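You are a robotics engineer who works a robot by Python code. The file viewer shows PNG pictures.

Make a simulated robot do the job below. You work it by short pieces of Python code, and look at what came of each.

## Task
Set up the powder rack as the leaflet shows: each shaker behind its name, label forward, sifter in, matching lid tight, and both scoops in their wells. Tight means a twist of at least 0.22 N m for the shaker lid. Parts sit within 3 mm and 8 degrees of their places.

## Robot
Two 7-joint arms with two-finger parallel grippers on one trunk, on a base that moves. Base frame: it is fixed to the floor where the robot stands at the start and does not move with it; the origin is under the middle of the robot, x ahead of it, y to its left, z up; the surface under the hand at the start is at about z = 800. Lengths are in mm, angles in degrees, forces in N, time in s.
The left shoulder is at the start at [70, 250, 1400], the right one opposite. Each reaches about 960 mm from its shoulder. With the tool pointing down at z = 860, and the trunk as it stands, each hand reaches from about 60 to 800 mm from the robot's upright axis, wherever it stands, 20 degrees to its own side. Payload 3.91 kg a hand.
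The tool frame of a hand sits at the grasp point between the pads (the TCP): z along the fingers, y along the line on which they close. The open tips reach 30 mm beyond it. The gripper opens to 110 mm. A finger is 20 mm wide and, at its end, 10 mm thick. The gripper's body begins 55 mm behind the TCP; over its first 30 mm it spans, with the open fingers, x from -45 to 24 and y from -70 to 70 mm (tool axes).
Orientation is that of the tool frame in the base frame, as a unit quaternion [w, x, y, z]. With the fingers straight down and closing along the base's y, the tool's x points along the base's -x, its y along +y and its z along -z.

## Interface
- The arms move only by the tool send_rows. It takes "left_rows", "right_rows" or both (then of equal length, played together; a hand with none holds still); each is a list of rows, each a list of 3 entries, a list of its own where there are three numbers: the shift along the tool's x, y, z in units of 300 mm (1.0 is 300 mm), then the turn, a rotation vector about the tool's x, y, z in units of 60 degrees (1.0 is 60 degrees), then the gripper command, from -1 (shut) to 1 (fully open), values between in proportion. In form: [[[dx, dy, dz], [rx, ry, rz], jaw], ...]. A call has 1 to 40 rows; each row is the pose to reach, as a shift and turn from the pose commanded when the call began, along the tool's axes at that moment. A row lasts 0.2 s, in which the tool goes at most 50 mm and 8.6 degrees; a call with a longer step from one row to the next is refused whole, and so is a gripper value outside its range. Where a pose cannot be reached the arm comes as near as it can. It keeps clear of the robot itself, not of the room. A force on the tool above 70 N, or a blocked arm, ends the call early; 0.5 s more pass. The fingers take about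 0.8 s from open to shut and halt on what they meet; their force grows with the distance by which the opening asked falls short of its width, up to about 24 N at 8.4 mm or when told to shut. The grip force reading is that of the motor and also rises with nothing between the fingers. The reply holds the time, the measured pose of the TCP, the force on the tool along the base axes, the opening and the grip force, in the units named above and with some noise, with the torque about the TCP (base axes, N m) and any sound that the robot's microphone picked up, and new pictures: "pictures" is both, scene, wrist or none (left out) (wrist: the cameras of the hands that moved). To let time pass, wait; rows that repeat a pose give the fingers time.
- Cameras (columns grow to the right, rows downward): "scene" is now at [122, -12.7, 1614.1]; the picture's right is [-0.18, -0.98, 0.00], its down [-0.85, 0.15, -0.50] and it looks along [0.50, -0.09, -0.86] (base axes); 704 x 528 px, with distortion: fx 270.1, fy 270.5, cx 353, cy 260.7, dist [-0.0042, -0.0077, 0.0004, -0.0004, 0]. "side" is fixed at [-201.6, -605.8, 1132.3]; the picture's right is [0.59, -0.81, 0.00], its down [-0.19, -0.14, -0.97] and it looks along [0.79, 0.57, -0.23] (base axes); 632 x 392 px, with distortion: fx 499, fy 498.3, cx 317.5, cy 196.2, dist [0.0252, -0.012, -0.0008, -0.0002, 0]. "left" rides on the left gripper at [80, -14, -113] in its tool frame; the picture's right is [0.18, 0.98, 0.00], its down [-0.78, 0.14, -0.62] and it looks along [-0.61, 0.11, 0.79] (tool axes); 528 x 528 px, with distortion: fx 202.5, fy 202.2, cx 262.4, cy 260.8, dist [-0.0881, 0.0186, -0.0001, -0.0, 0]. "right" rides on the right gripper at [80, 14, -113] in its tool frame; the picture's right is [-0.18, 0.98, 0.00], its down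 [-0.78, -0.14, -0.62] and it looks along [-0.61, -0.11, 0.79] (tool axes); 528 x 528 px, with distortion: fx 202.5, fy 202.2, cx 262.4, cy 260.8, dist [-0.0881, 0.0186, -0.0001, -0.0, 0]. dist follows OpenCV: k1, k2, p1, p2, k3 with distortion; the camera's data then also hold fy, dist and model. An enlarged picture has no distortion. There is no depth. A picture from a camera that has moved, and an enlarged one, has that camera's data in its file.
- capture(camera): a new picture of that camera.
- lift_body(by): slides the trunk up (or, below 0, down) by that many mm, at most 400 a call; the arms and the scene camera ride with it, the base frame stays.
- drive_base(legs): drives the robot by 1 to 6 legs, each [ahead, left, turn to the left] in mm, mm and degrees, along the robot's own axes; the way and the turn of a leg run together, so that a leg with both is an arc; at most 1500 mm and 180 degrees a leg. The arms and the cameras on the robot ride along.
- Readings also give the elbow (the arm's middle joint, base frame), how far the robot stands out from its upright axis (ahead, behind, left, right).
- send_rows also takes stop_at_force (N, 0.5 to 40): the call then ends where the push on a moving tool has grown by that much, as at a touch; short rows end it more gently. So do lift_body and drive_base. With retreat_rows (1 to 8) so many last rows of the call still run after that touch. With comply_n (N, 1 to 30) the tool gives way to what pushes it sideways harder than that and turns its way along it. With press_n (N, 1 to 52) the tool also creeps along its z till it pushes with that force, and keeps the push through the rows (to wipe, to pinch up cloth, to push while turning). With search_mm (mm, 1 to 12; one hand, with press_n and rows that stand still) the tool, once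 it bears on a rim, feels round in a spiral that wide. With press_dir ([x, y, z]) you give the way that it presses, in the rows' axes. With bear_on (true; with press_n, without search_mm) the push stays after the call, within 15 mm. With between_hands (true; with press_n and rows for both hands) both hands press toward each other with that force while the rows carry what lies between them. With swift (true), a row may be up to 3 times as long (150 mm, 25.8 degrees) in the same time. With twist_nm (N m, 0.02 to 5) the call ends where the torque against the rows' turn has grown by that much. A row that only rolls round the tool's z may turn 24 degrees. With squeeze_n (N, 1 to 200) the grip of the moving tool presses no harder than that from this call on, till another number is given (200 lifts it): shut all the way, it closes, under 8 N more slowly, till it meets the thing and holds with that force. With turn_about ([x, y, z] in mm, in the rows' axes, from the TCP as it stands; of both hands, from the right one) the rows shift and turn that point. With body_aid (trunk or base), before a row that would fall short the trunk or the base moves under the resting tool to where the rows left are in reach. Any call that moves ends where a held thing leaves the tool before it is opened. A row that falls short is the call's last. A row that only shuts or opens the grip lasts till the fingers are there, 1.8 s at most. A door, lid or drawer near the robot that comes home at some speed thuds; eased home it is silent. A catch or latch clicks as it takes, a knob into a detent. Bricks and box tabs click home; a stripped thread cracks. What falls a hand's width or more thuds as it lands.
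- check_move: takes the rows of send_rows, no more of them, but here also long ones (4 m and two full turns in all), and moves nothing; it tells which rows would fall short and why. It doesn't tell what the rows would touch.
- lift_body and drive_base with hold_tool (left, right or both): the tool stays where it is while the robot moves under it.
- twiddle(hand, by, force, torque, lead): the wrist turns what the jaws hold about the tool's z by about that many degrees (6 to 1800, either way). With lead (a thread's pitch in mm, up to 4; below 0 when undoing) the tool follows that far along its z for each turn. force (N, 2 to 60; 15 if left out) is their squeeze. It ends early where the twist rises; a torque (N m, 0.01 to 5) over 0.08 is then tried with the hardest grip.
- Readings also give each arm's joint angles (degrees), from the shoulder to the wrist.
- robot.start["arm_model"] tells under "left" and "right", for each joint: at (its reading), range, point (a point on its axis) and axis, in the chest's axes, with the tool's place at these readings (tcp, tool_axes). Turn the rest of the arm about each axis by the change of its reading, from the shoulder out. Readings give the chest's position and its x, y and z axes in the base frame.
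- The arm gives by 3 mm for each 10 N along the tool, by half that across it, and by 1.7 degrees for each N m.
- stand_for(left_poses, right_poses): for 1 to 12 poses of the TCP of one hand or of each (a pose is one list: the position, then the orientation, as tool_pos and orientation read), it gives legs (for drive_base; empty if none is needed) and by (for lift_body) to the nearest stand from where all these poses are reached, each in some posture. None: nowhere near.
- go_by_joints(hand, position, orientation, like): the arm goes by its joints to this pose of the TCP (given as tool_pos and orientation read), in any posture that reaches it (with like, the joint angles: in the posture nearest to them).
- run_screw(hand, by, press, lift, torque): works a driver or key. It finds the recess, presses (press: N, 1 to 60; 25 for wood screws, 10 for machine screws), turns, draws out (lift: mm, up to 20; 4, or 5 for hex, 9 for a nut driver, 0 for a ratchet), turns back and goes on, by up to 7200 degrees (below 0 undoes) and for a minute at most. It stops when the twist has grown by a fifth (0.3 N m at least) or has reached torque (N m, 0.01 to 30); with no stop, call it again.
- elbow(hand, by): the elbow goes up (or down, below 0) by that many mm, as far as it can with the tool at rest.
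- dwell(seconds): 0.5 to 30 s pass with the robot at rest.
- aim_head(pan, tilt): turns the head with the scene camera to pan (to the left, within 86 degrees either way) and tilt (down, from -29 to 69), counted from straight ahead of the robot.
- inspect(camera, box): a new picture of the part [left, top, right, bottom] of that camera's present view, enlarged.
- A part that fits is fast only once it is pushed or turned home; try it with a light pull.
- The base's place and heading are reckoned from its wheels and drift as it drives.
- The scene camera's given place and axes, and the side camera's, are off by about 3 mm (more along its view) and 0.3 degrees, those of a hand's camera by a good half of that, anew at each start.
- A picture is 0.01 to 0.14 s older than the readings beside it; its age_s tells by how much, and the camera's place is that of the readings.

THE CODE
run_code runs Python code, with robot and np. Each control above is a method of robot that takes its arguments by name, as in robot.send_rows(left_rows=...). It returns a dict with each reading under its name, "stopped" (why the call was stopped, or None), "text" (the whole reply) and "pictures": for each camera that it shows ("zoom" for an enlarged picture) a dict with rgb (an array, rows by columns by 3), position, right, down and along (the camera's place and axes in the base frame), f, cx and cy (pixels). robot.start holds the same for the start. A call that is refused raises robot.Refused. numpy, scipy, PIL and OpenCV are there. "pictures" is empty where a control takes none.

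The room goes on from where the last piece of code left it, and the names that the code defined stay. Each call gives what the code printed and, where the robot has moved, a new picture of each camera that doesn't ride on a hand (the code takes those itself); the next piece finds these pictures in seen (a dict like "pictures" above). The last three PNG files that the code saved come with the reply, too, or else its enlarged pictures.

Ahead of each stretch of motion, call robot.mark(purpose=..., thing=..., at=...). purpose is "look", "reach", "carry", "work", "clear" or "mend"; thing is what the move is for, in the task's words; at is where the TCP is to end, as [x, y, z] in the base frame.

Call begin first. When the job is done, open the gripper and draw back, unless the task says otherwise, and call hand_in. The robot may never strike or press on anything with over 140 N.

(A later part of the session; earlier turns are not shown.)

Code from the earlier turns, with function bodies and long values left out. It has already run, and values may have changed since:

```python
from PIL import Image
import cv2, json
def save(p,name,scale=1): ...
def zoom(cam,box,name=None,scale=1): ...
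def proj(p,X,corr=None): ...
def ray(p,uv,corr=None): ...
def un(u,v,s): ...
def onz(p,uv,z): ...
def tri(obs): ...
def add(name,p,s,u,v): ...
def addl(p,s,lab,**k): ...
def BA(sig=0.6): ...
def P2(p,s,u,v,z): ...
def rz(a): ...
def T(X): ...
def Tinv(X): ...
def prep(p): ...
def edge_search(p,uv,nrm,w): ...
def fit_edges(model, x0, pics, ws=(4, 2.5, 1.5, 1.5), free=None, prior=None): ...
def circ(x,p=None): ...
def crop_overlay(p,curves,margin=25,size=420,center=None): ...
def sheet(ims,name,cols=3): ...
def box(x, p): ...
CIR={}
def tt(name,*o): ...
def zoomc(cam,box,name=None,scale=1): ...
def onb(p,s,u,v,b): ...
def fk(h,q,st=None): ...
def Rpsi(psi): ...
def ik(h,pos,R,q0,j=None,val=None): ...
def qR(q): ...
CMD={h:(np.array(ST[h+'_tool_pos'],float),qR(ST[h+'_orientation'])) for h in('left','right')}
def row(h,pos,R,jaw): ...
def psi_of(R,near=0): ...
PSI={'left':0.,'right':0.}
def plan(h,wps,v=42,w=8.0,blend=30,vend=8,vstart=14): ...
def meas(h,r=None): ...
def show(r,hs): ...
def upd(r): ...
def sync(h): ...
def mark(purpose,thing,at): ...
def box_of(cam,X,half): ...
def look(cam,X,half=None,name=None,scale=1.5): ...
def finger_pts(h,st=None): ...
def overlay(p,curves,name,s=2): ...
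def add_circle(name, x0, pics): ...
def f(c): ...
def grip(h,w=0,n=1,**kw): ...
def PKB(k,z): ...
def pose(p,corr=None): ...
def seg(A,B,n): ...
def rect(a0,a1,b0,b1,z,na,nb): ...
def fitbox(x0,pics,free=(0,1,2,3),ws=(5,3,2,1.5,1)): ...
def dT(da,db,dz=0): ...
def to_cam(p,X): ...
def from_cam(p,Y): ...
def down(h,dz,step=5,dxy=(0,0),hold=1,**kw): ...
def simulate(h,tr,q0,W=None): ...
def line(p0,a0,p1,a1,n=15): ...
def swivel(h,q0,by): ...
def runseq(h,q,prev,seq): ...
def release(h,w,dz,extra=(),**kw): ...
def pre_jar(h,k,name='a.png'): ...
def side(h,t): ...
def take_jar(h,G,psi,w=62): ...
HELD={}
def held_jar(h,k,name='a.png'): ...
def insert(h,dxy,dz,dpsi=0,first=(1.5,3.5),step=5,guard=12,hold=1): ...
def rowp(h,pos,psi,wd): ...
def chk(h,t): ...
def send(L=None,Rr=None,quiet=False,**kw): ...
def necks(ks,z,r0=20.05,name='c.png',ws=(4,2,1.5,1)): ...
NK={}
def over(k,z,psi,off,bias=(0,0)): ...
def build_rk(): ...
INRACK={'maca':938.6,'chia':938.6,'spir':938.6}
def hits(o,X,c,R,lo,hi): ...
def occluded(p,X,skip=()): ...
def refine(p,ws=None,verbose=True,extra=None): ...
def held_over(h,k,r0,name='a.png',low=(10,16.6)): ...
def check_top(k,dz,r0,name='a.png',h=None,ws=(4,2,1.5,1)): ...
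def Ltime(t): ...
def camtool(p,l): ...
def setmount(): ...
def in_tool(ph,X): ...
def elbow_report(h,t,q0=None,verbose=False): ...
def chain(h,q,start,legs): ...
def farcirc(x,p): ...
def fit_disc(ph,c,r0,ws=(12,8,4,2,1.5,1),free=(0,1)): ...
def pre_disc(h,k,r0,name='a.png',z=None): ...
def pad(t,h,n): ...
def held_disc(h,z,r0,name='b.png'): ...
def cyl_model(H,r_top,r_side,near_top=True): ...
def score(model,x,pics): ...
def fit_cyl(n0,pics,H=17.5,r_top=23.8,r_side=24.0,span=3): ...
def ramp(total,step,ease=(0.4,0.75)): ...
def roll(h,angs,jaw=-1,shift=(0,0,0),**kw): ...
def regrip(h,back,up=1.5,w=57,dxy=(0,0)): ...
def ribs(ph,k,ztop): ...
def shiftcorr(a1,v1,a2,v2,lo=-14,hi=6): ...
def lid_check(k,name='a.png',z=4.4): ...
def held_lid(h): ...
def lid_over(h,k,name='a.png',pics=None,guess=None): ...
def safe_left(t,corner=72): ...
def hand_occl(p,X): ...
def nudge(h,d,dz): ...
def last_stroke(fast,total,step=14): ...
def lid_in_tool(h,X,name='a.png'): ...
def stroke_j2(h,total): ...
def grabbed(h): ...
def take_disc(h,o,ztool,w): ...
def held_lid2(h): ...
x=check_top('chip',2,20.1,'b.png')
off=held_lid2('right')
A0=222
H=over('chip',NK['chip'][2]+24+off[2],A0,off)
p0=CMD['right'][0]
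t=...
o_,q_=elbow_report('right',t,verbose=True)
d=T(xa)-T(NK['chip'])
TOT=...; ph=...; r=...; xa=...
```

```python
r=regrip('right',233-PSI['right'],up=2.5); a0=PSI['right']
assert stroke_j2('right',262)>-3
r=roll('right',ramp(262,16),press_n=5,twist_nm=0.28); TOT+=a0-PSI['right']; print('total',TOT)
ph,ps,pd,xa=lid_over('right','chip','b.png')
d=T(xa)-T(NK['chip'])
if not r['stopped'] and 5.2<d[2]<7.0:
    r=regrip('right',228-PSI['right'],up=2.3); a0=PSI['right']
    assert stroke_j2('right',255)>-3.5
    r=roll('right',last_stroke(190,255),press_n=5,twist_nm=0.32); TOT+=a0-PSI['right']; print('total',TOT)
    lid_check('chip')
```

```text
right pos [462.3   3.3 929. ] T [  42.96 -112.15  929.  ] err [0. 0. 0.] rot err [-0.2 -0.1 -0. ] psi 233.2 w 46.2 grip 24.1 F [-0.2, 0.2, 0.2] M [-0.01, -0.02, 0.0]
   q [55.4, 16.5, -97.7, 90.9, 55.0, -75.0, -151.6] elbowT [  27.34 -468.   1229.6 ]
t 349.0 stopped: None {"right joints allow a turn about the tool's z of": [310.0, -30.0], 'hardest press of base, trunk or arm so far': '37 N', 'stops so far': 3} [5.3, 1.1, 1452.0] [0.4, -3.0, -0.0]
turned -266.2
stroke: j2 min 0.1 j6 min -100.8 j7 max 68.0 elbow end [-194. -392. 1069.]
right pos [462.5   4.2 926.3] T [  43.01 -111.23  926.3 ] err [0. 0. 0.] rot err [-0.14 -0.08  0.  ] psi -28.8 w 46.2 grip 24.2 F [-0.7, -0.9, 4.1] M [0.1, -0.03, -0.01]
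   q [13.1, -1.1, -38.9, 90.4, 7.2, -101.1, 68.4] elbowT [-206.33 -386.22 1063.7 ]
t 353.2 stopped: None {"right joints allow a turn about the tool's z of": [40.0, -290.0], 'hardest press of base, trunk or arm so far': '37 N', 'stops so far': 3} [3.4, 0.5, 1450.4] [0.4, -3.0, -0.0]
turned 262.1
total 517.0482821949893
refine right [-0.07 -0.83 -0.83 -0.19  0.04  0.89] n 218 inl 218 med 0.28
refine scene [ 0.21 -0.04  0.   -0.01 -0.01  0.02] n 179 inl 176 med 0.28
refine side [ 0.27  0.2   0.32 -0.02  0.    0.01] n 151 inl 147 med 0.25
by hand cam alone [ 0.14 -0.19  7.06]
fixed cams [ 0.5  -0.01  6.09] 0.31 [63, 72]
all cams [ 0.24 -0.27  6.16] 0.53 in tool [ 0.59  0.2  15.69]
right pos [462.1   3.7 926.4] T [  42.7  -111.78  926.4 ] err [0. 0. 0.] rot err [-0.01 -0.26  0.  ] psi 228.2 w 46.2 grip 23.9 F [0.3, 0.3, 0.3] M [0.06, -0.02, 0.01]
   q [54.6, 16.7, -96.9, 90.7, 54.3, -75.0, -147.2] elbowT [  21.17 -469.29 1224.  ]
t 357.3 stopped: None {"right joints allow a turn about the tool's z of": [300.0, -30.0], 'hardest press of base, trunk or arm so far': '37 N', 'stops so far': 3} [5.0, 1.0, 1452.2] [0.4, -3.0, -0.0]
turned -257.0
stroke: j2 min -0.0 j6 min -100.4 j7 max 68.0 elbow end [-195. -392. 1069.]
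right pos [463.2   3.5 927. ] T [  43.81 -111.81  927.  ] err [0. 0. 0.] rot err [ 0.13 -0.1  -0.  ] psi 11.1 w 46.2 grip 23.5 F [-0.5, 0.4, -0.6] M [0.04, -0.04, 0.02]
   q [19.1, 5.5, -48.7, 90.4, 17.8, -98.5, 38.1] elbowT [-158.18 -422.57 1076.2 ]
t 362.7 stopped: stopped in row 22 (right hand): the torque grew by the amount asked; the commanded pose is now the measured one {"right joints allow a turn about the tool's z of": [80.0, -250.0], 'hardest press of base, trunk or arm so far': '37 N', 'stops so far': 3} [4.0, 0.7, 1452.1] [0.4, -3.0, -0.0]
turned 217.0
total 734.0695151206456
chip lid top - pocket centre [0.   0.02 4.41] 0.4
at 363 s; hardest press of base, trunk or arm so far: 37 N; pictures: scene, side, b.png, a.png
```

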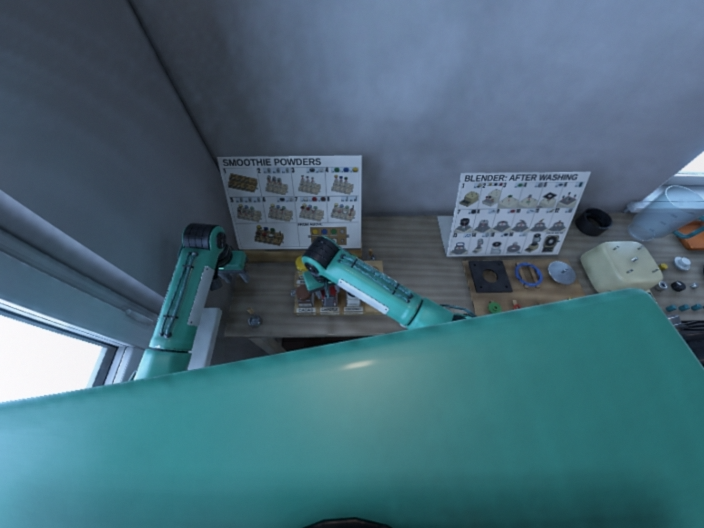

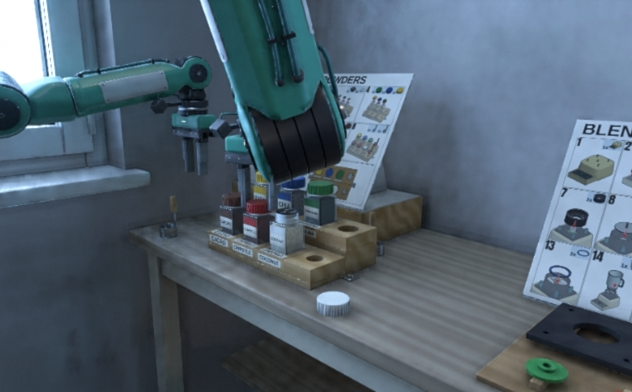

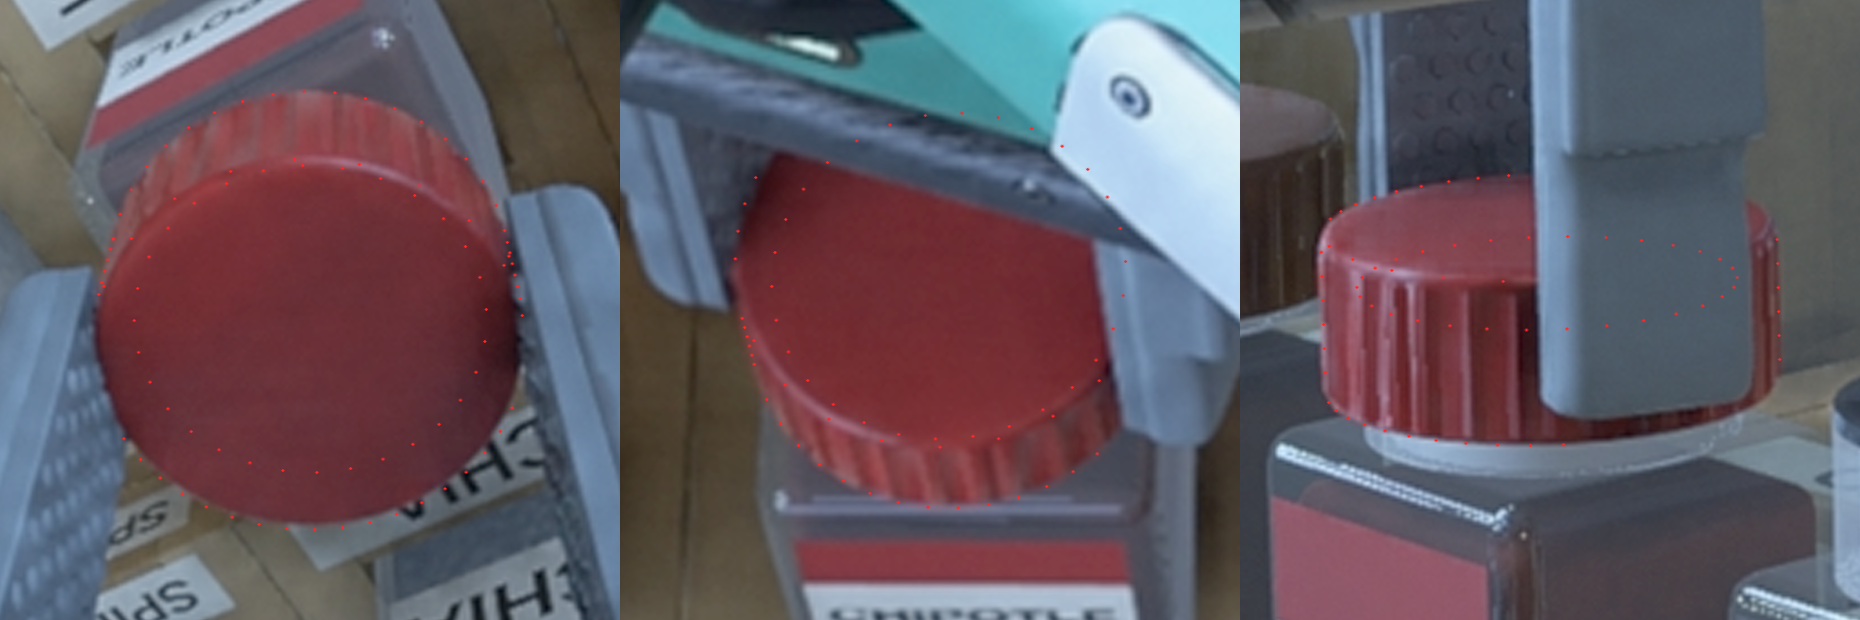

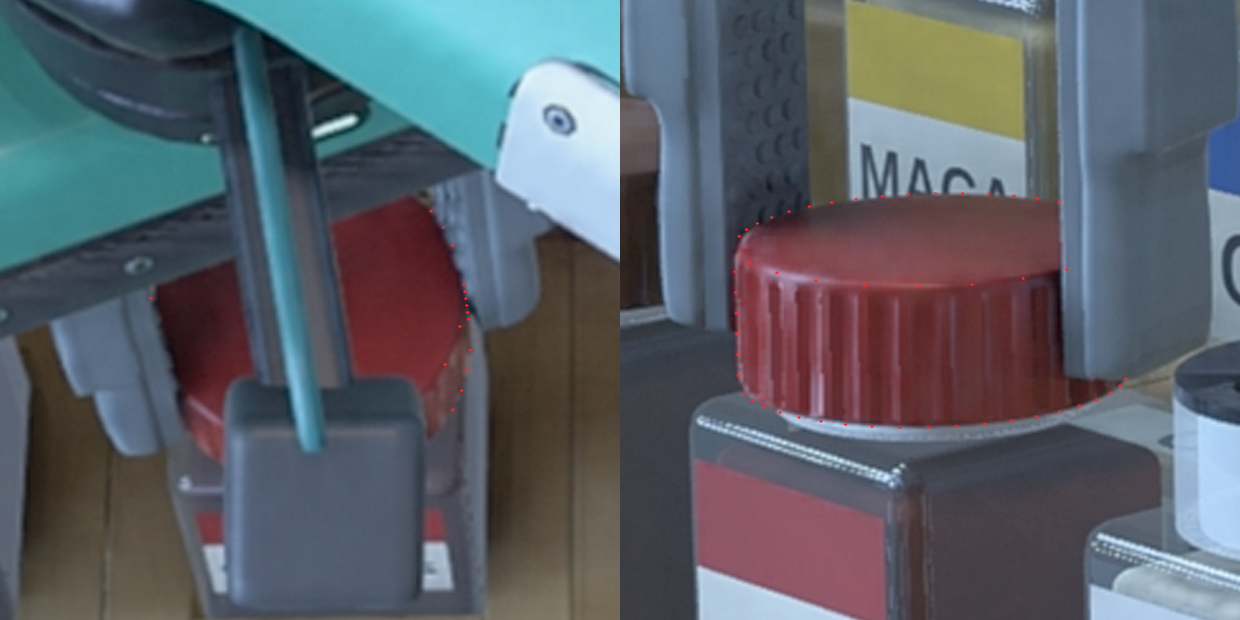

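```python
sync('right'); INRACK['chip']=909
c=CIR['lid_white'][:2]; A=125
t=release('right',57,36,extra=[(Tinv([30,-265,962]),78,60),(np.r_[c,912],A,64),(np.r_[c,880],A,64)],blend=[8,45,22])
print(len(t),[(T(p).round(0).tolist(),round(a)) for p,a,w in t])
assert chk('right',t); elbow_report('right',t,verbose=True)
mark('reach','white lid',np.r_[c,834])
r=send(Rr=t); assert not r['stopped']
o=pre_disc('right','lid_white',23.75,z=818.2)
x=check_top('coco',2,19.95,'b.png')
```

```text
21 [([44.0, -112.0, 927.0], 11), ([44.0, -112.0, 927.0], 11), ([44.0, -112.0, 943.0], 11), ([43.0, -117.0, 963.0], 14), ([42.0, -134.0, 963.0], 21), ([40.0, -152.0, 963.0], 29), ([39.0, -170.0, 963.0], 36), ([37.0, -187.0, 963.0], 44), ([35.0, -205.0, 962.0], 52), ([34.0, -223.0, 962.0], 60), ([31.0, -240.0, 961.0], 67), ([28.0, -257.0, 959.0], 75), ([23.0, -274.0, 954.0], 83), ([16.0, -290.0, 948.0], 91), ([8.0, -306.0, 940.0], 98), ([-1.0, -322.0, 932.0], 106), ([-9.0, -337.0, 924.0], 113), ([-15.0, -349.0, 917.0], 119), ([-20.0, -358.0, 905.0], 124), ([-21.0, -361.0, 889.0], 125), ([-21.0, -361.0, 880.0], 125)]
check right every row is in reach
right {'maxb': -421, 'minz': 1081, 'j6': -104, 'j7': (-64, 38), 'j2': 5, 'corner': 239, 'end': array([-151., -685., 1192.]), 'q': array([ 22.,  48., -70., 109.,  37., -73., -64.])}
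right pos [ 359.4 -233.2  877.8] T [ -21.24 -361.95  877.8 ] err [-0.16 -1.42 -2.2 ] rot err [0.21 0.15 0.08] psi 125.0 w 63.6 grip 0.1 F [0.1, 0.1, -0.8] M [-0.03, 0.01, -0.01]
   q [21.3, 47.9, -69.9, 109.2, 37.4, -73.1, -63.9] elbowT [-155.75 -685.59 1190.7 ]
t 367.5 stopped: None {"right joints allow a turn about the tool's z of": [290.0, -150.0], 'hardest press of base, trunk or arm so far': '37 N', 'stops so far': 3} [3.5, -0.2, 1451.9] [0.4, -3.0, -0.0]
lid_white [ 361.65 -232.28  818.2    23.75] 0.13 in tool [ 0.12 -2.41 59.54] free z [-0.08 -2.45 59.86] 0.13
coco top - neck [-0.06 -0.17  2.05] 0.38
at 368 s; hardest press of base, trunk or arm so far: 37 N; pictures: scene, side, a.png, b.png
```

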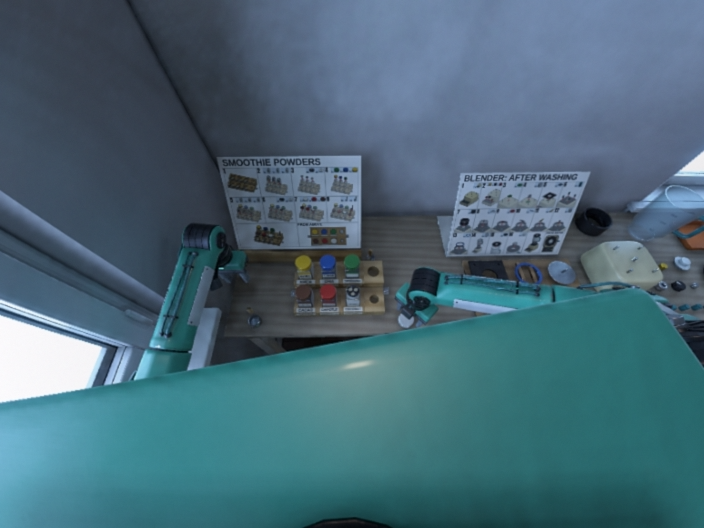

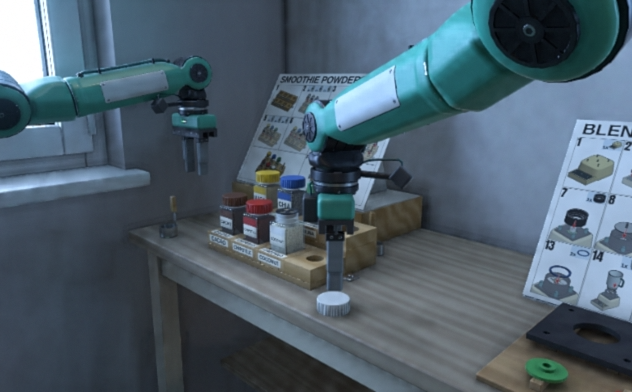

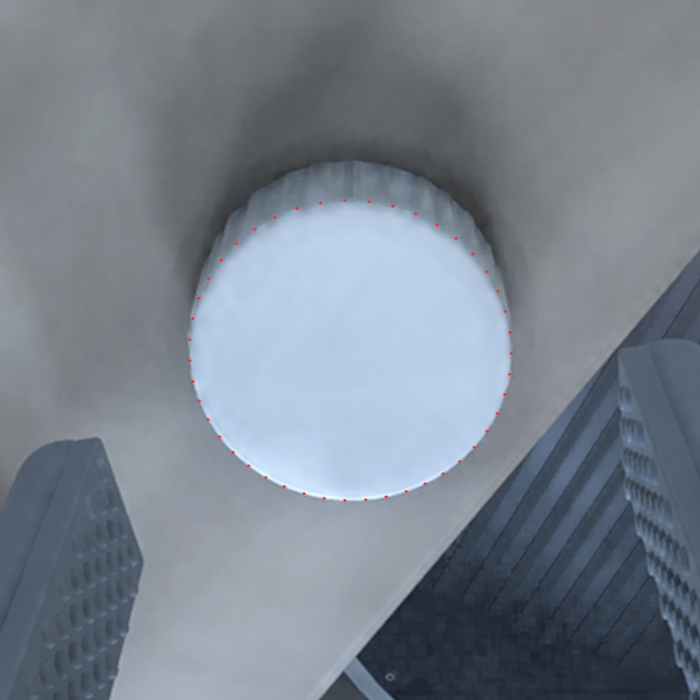

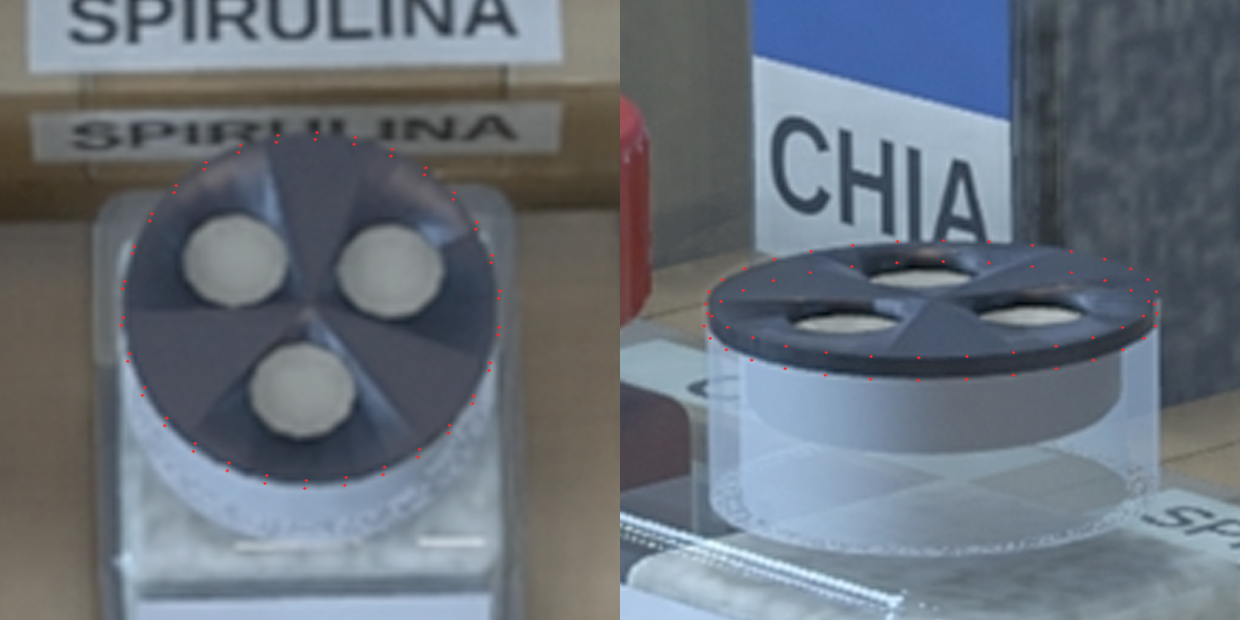

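```python
NK['coco'][:2]=0.4*NK['coco'][:2]+0.6*x[:2]
r=take_disc('right',np.array([0.0,-2.4,59.7]),16.7,60); assert 45<r['right_width']<49
off=held_lid2('right')
A0=218; H=over('coco',NK['coco'][2]+24+off[2],A0,off,bias=(0.3,0)); p0=CMD['right'][0]
t=plan('right',[(np.r_[p0[:2],905],140,0),(Tinv([22,-280,968]),180,0),(np.r_[H[:2],968],A0,0),(H,A0,0)],blend=[30,40,14])
print(len(t),[(T(p).round(0).tolist(),round(a)) for p,a,w in t])
assert chk('right',t); o_,q_=elbow_report('right',t,verbose=True); assert o_['j2']>-3
mark('carry','white lid',H-[0,0,13.6])
r=send(Rr=t); assert not r['stopped']
stroke_j2('right',265)
ph,ps,pd,xa=lid_over('right','coco')
```

```text
right pos [ 361.9 -232.3  835.4] T [ -18.92 -360.66  835.4 ] err [ 0.38 -1.9  -1.6 ] rot err [0.   0.   0.49] psi 125.0 w 46.3 grip 23.3 F [0.0, -0.1, 0.2] M [-0.01, -0.03, 0.03]
   q [20.1, 44.9, -71.1, 102.1, 35.4, -68.5, -65.7] elbowT [-152.54 -672.72 1175.2 ]
t 370.4 stopped: None {"right joints allow a turn about the tool's z of": [280.0, -150.0], 'hardest press of base, trunk or arm so far': '37 N', 'stops so far': 3} [3.4, -0.1, 1451.9] [0.4, -3.0, -0.0]
lid in tool [-2.13  0.06 17.23] 0.27 [-1.25  0.2  16.2 ] 0.19
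15 [([-20.0, -359.0, 851.0], 128), ([-20.0, -359.0, 876.0], 134), ([-17.0, -353.0, 902.0], 141), ([-10.0, -341.0, 919.0], 149), ([-2.0, -325.0, 932.0], 157), ([7.0, -309.0, 945.0], 165), ([14.0, -293.0, 955.0], 173), ([21.0, -276.0, 963.0], 181), ([27.0, -258.0, 967.0], 189), ([31.0, -239.0, 968.0], 197), ([36.0, -221.0, 968.0], 205), ([39.0, -206.0, 968.0], 211), ([42.0, -195.0, 966.0], 216), ([43.0, -189.0, 955.0], 218), ([43.0, -189.0, 945.0], 218)]
check right every row is in reach
right {'maxb': -547, 'minz': 1182, 'j6': -83, 'j7': (-143, -68), 'j2': 28, 'corner': 145, 'end': array([ -12., -547., 1210.]), 'q': array([  48.,   28.,  -87.,  100.,   50.,  -80., -143.])}
right pos [450.6 -72.1 943.7] T [  43.33 -188.45  943.7 ] err [ 0.42  0.27 -1.44] rot err [ 0.07  0.15 -0.08] psi 218.0 w 46.3 grip 23.6 F [0.5, -0.9, 0.4] M [-0.01, 0.0, -0.01]
   q [47.9, 27.8, -87.4, 100.4, 50.0, -80.3, -142.7] elbowT [ -10.29 -551.09 1213.1 ]
t 374.0 stopped: None {"right joints allow a turn about the tool's z of": [300.0, -40.0], 'hardest press of base, trunk or arm so far': '37 N', 'stops so far': 3} [4.5, 0.5, 1452.7] [0.4, -3.0, -0.0]
stroke: j2 min -1.2 j6 min -105.3 j7 max 73.2 elbow end [-253. -398. 1057.]
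refine right [ 0.37 -1.74 -0.6   0.04  0.06  0.09] n 92 inl 83 med 0.11
refine scene [ 0.3  -0.06 -0.17 -0.01 -0.    0.02] n 269 inl 265 med 0.27
refine side [ 0.45  0.26  0.33 -0.03 -0.01  0.02] n 164 inl 163 med 0.26
by hand cam alone [-1.32 -0.84 21.28]
fixed cams [-0.77 -0.07 22.07] 0.47 [38, 124]
all cams [-0.87 -0.16 22.09] 0.51 in tool [-0.71  0.03 15.69]
at 374 s; hardest press of base, trunk or arm so far: 37 N; pictures: scene, side, a.png
```

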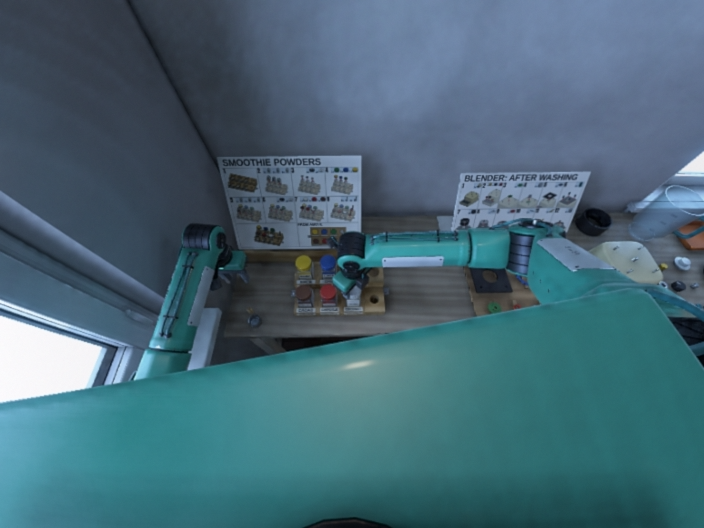

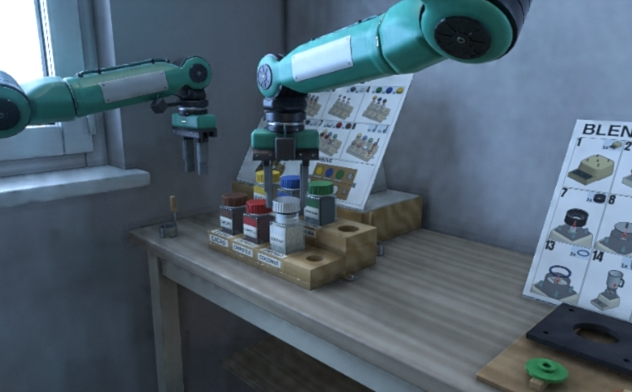

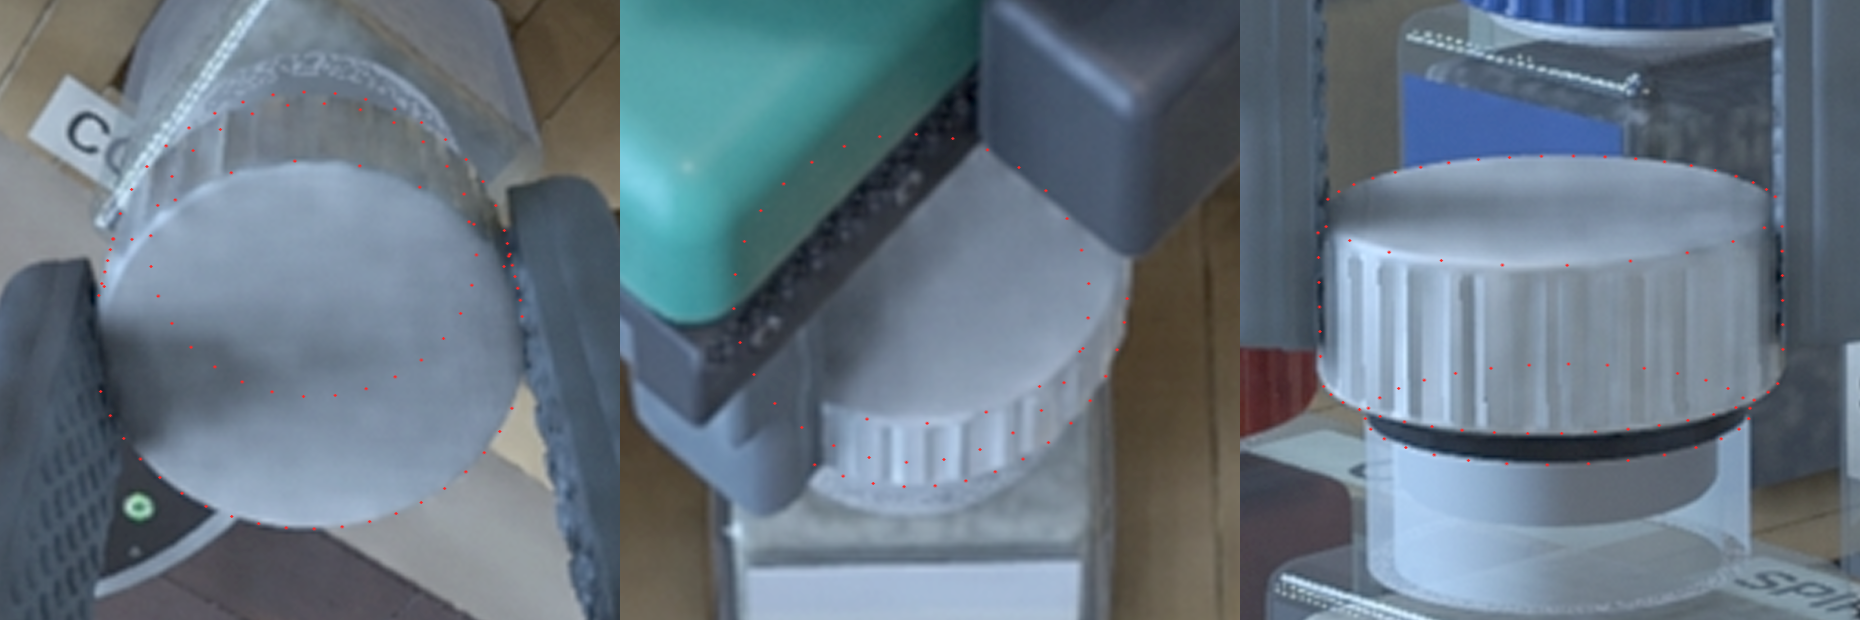

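```python
HELD['right']=(to_cam(ph,xa),in_tool(ph,xa),ph,xa)
r=insert('right',(0.65,0.45),11.5,first=(0.4,1.5,3.3),step=2.8,guard=6)
ph,ps,pd,xa=lid_over('right','coco')
```

```text
right pos [451.2 -70.8 931.4] T [  43.72 -187.07  931.4 ] err [ 0.31  1.23 -2.24] rot err [0.14 0.29 0.28] psi 218.0 w 46.3 grip 23.9 F [-0.1, 0.7, -0.9] M [0.03, 0.01, 0.03]
   q [47.3, 27.4, -87.9, 98.8, 49.5, -79.0, -143.7] elbowT [ -13.78 -546.99 1208.1 ]
t 376.0 stopped: None {"right joints allow a turn about the tool's z of": [300.0, -40.0], 'hardest press of base, trunk or arm so far': '37 N', 'stops so far': 3} [4.6, 0.6, 1452.7] [0.4, -3.0, -0.0]
refine right [-0.5  -1.34 -0.14 -0.01  0.02  0.07] n 79 inl 73 med 0.09
refine scene [ 0.34 -0.03 -0.21 -0.01 -0.    0.02] n 269 inl 266 med 0.26
refine side [ 0.39  0.22  0.32 -0.03 -0.01  0.02] n 163 inl 161 med 0.26
by hand cam alone [ 0.09 -0.2  10.65]
fixed cams [ 0.21 -0.11 10.58] 0.37 [37, 112]
all cams [ 0.1  -0.12 10.6 ] 0.41 in tool [-0.65 -0.02 15.74]
at 376 s; hardest press of base, trunk or arm so far: 37 N; pictures: scene, side, a.png
```

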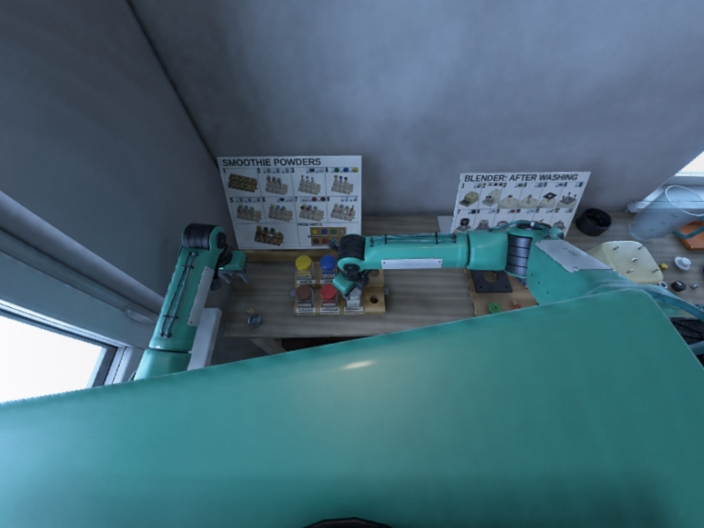

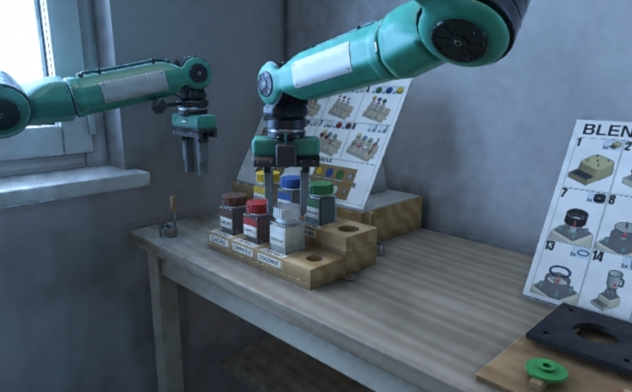

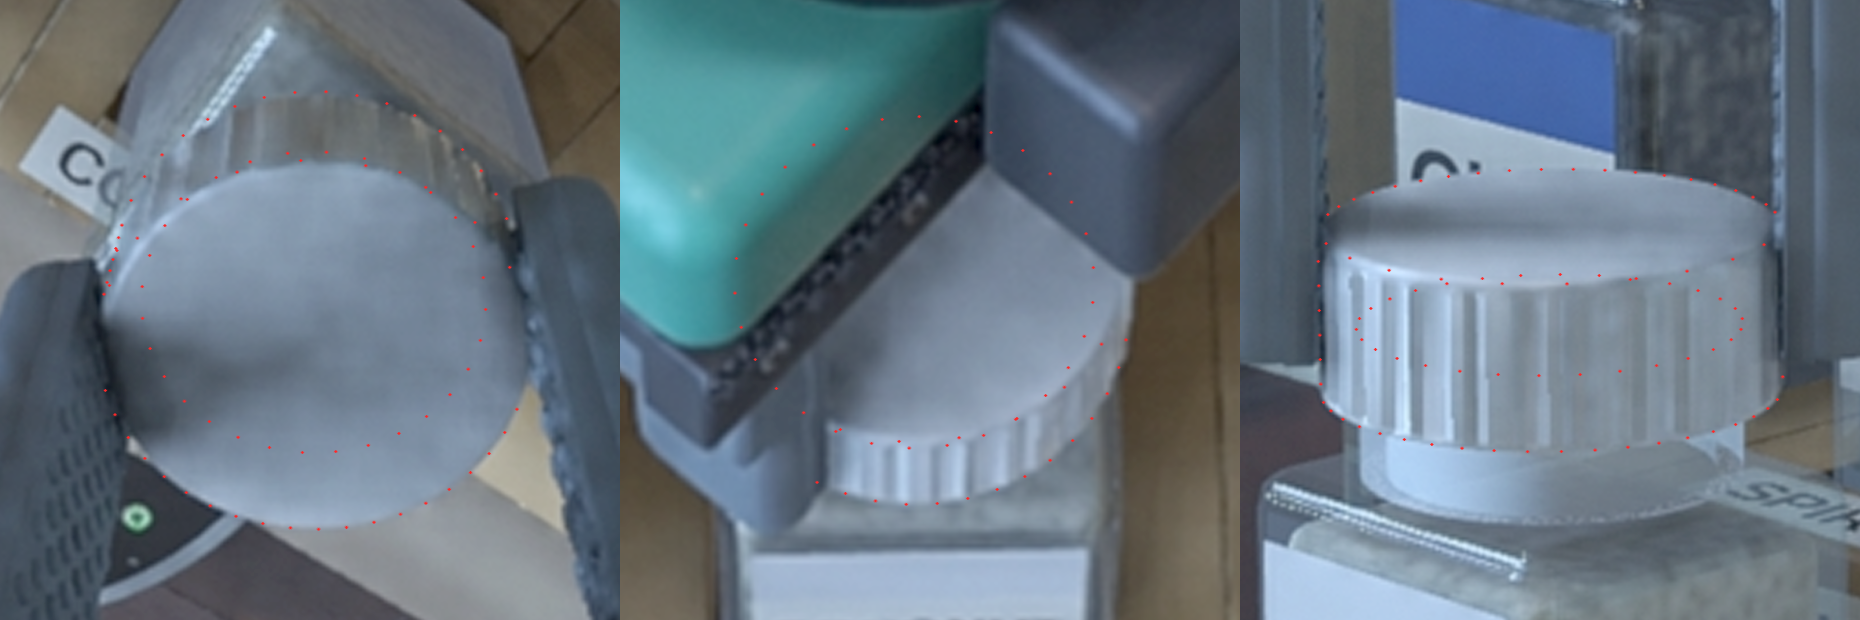

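```python
mark('work','white lid',CMD['right'][0]-[0,0,6])
assert stroke_j2('right',255)>-2
TOT=0; a0=PSI['right']
r=roll('right',ramp(255,14),press_n=5,twist_nm=0.28); TOT+=a0-PSI['right']; print('total',TOT)
ph,ps,pd,xa=lid_over('right','coco')
```

```text
stroke: j2 min 0.7 j6 min -103.4 j7 max 65.5 elbow end [-246. -410. 1057.]
right pos [450.8 -71.7 929.4] T [  43.46 -188.02  929.4 ] err [0. 0. 0.] rot err [ 0.  0. -0.] psi -36.7 w 46.3 grip 24.0 F [-2.8, 0.7, 3.8] M [0.01, 0.05, 0.05]
   q [5.7, 1.0, -28.2, 98.6, 3.7, -102.9, 65.6] elbowT [-249.42 -414.39 1055.5 ]
t 380.6 stopped: None {"right joints allow a turn about the tool's z of": [40.0, -310.0], 'hardest press of base, trunk or arm so far': '37 N', 'stops so far': 3} [3.0, 2.6, 1451.7] [0.4, -3.0, -0.0]
turned 254.7
total 254.72493686418684
refine right [ 0.75 -1.53 -1.17 -0.01 -0.12  0.04] n 150 inl 150 med 0.23
refine scene [ 0.36  0.   -0.27 -0.01 -0.    0.02] n 280 inl 278 med 0.33
refine side [ 0.32  0.17  0.33 -0.03 -0.01  0.02] n 163 inl 161 med 0.27
by hand cam alone [ 1.19 -0.05  7.83]
fixed cams [1.22 0.46 8.3 ] 0.41 [63, 82]
all cams [1.07 0.21 8.35] 0.52 in tool [-0.48  0.2  15.16]
at 381 s; hardest press of base, trunk or arm so far: 37 N; pictures: scene, side, a.png
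```

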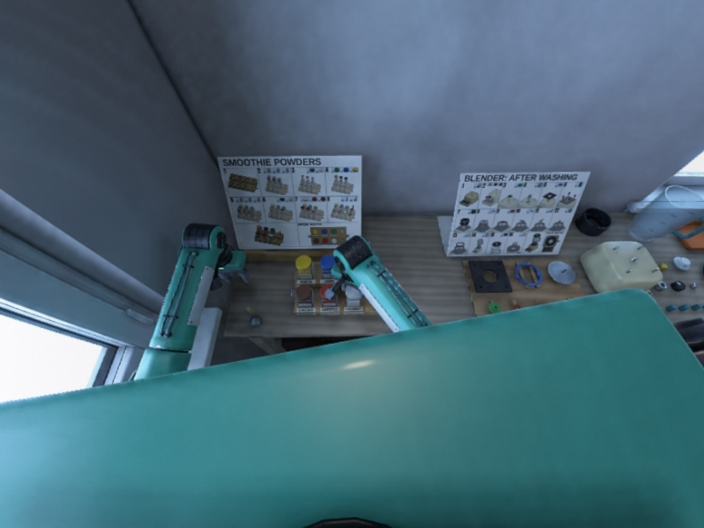

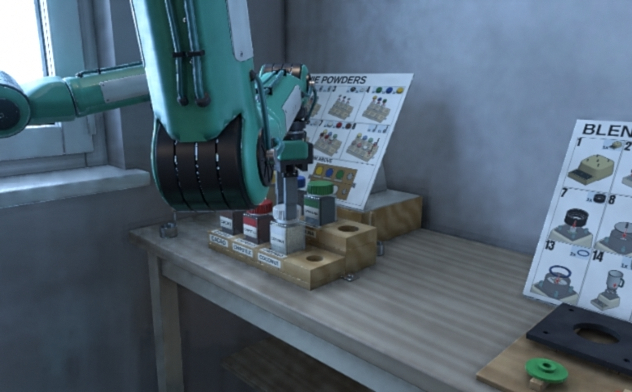

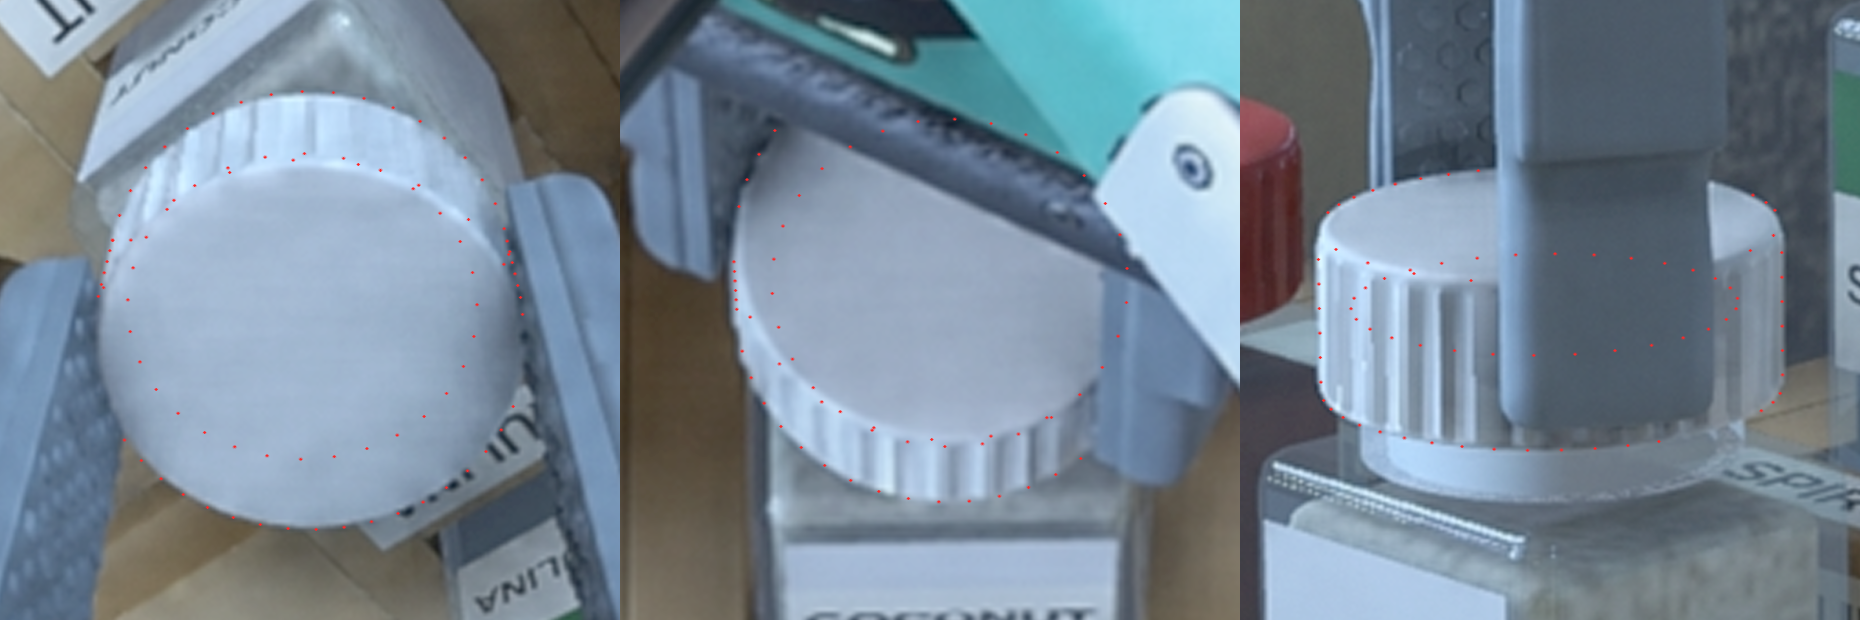

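```python
r=regrip('right',229-PSI['right'],up=2.5,dxy=(-0.3,-0.2)); a0=PSI['right']
assert stroke_j2('right',260)>-1
r=roll('right',ramp(260,16),press_n=5,twist_nm=0.28); TOT+=a0-PSI['right']; print('total',TOT)
ph,ps,pd,xa=lid_over('right','coco','b.png')
d=T(xa)-T(NK['coco'])
if not r['stopped'] and 5.2<d[2]<7.0:
    r=regrip('right',227-PSI['right'],up=2.3); a0=PSI['right']
    assert stroke_j2('right',255)>-2
    r=roll('right',last_stroke(192,255),press_n=5,twist_nm=0.32); TOT+=a0-PSI['right']; print('total',TOT)
    lid_check('coco')
```

```text
right pos [450.7 -72.4 930. ] T [  43.48 -188.73  930.  ] err [0. 0. 0.] rot err [0.06 0.15 0.  ] psi 229.3 w 46.4 grip 24.3 F [0.8, 0.2, 0.4] M [0.02, -0.02, 0.0]
   q [49.9, 27.4, -91.5, 98.6, 50.9, -76.9, -152.8] elbowT [  -6.09 -545.05 1218.4 ]
t 384.7 stopped: None {"right joints allow a turn about the tool's z of": [310.0, -40.0], 'hardest press of base, trunk or arm so far': '37 N', 'stops so far': 3} [4.7, 0.2, 1453.2] [0.4, -3.0, -0.0]
turned -266.0
stroke: j2 min 3.4 j6 min -102.5 j7 max 62.5 elbow end [-234. -426. 1060.]
right pos [450.4 -72.2 927. ] T [  43.15 -188.58  927.  ] err [0. 0. 0.] rot err [0. 0. 0.] psi -31.0 w 46.4 grip 24.4 F [0.7, 0.1, 5.5] M [-0.01, 0.02, 0.0]
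   q [7.2, 3.5, -31.1, 98.1, 6.8, -102.4, 63.0] elbowT [-235.74 -426.48 1057.1 ]
t 388.7 stopped: None {"right joints allow a turn about the tool's z of": [50.0, -300.0], 'hardest press of base, trunk or arm so far': '37 N', 'stops so far': 3} [3.5, -0.2, 1452.9] [0.4, -3.0, -0.0]
turned 260.2
total 514.9734244228088
refine right [ 0.2   0.24 -1.09 -0.16  0.09  1.6 ] n 169 inl 160 med 0.22
refine scene [ 0.36 -0.09 -0.15 -0.01 -0.01  0.02] n 276 inl 274 med 0.28
refine side [ 0.34  0.19  0.31 -0.03 -0.01  0.02] n 163 inl 161 med 0.26
by hand cam alone [1.63 0.3  6.02]
fixed cams [0.68 1.   6.13] 0.41 [66, 71]
all cams [0.48 0.98 6.11] 0.47 in tool [ 0.6   0.26 15.6 ]
right pos [450.8 -72.6 926.6] T [  43.61 -188.91  926.6 ] err [0. 0. 0.] rot err [-0.26  0.01 -0.  ] psi 227.1 w 46.3 grip 24.2 F [0.0, -0.7, -0.2] M [-0.05, -0.02, 0.01]
   q [50.2, 27.2, -92.2, 98.3, 50.9, -76.5, -150.4] elbowT [  -0.11 -543.18 1218.5 ]
t 392.7 stopped: None {"right joints allow a turn about the tool's z of": [310.0, -40.0], 'hardest press of base, trunk or arm so far': '37 N', 'stops so far': 3} [5.1, 0.2, 1452.5] [0.4, -3.0, -0.0]
turned -258.1
stroke: j2 min 5.0 j6 min -101.8 j7 max 61.6 elbow end [-227. -435. 1060.]
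right pos [450.8 -70.8 923.8] T [  43.32 -187.13  923.8 ] err [0. 0. 0.] rot err [ 0.23  0.02 -0.  ] psi 8.5 w 46.3 grip 24.1 F [-0.1, -0.4, -0.3] M [-0.02, 0.01, 0.03]
   q [13.4, 11.9, -41.8, 97.9, 18.1, -99.6, 34.7] elbowT [-189.46 -475.78 1070.5 ]
t 398.3 stopped: stopped in row 22 (right hand): the torque grew by the amount asked; the commanded pose is now the measured one {"right joints allow a turn about the tool's z of": [100.0, -260.0], 'hardest press of base, trunk or arm so far': '37 N', 'stops so far': 3} [4.4, 0.4, 1452.3] [0.4, -3.0, -0.0]
turned 218.6
total 733.618090548313
coco lid top - pocket centre [-1.5  -1.17  5.21] 0.55
at 398 s; hardest press of base, trunk or arm so far: 37 N; pictures: scene, side, b.png, a.png
```

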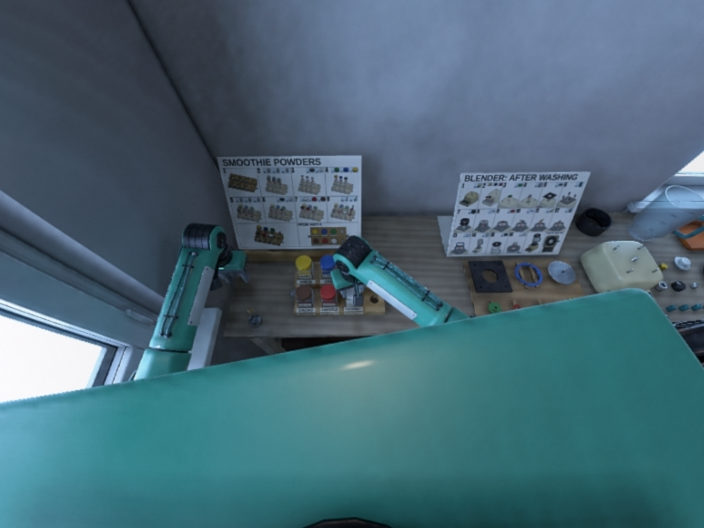

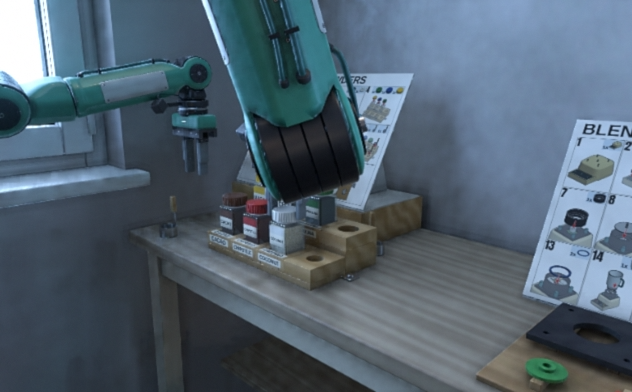

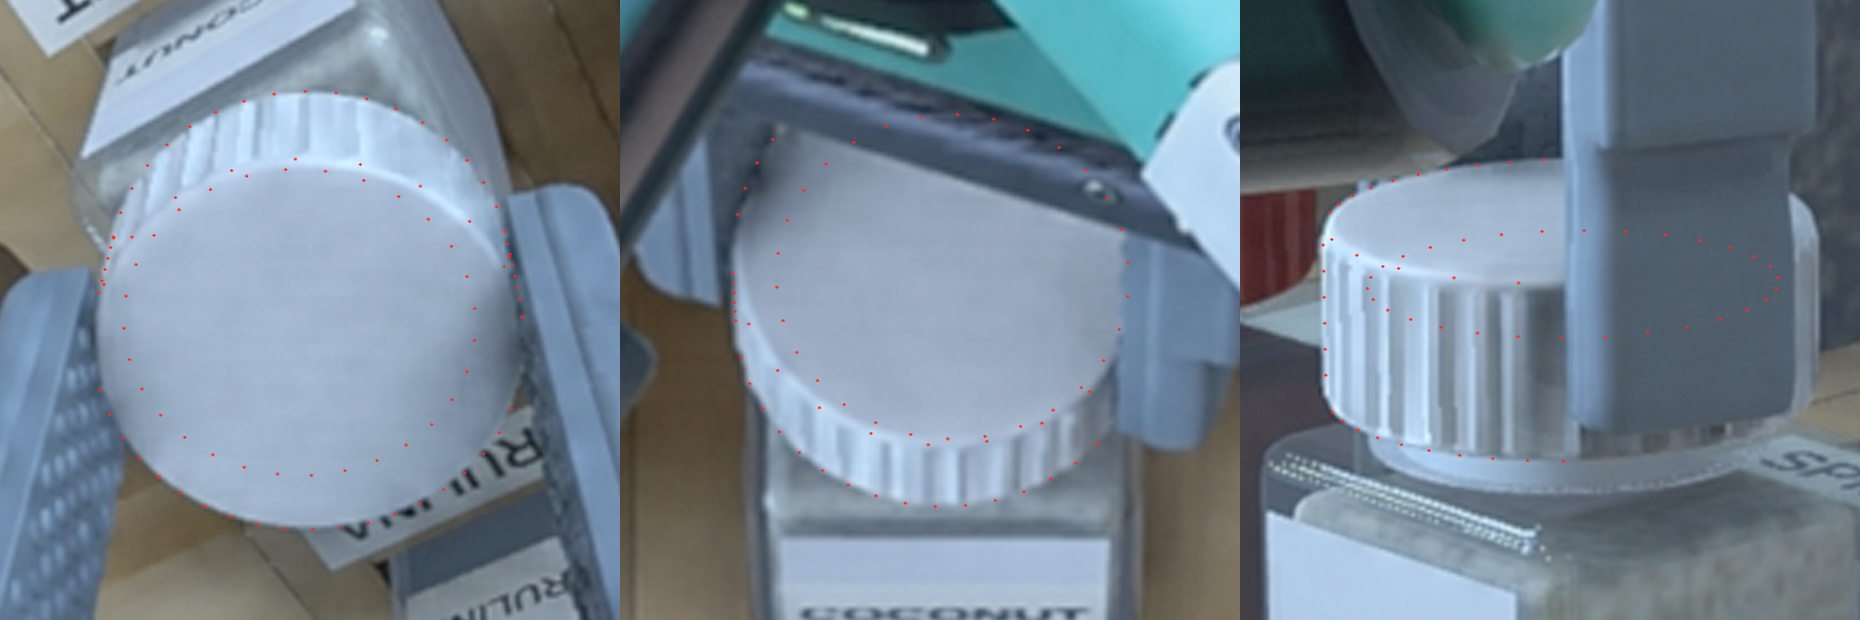

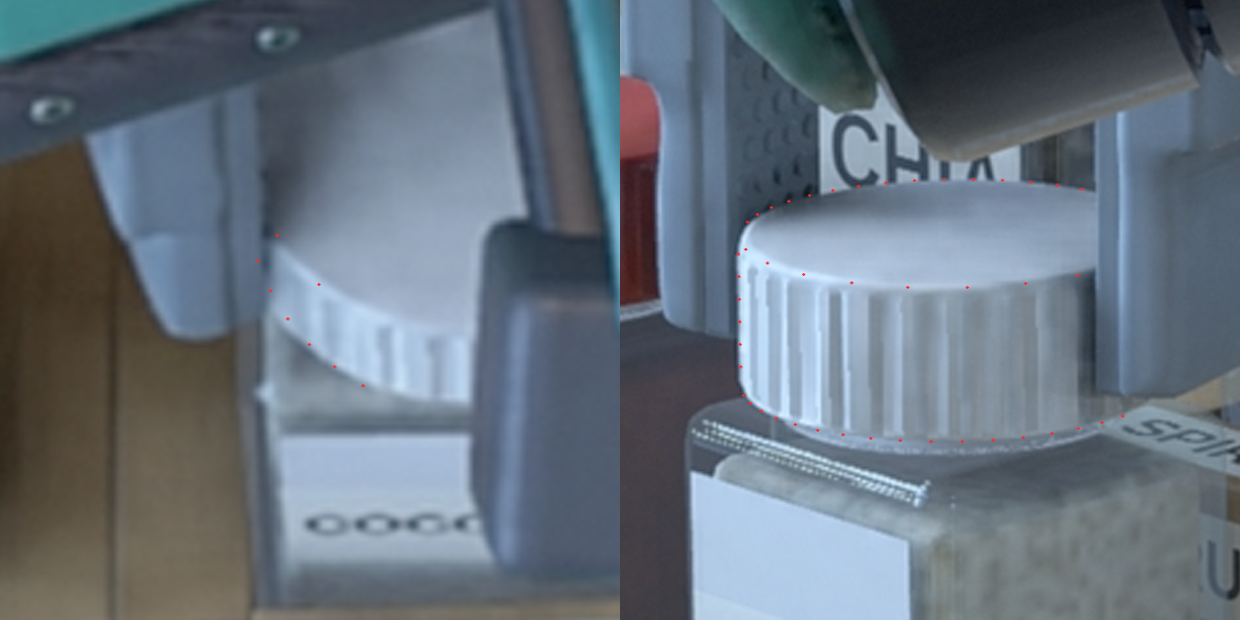

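```python
sync('right'); INRACK['coco']=909
c=Tinv([-8,128,840])
bs=look('scene',c,20); bd=look('side',c,30); bl=look('left',c,60)
ims=[cv2.resize((255*(q['rgb']/255.)**0.6).astype(np.uint8),None,fx=800/q['rgb'].shape[0],fy=800/q['rgb'].shape[0],interpolation=cv2.INTER_CUBIC) for q in (bs,bd,bl)]
for i,n in zip(ims,'abc'): Image.fromarray(i).save(n+'.png')
print([q['rgb'].shape for q in (bs,bd,bl)])
```

```text
[(525, 704, 3), (389, 632, 3), (528, 528, 3)]
at 398 s; hardest press of base, trunk or arm so far: 37 N; pictures: a.png, b.png, c.png
```

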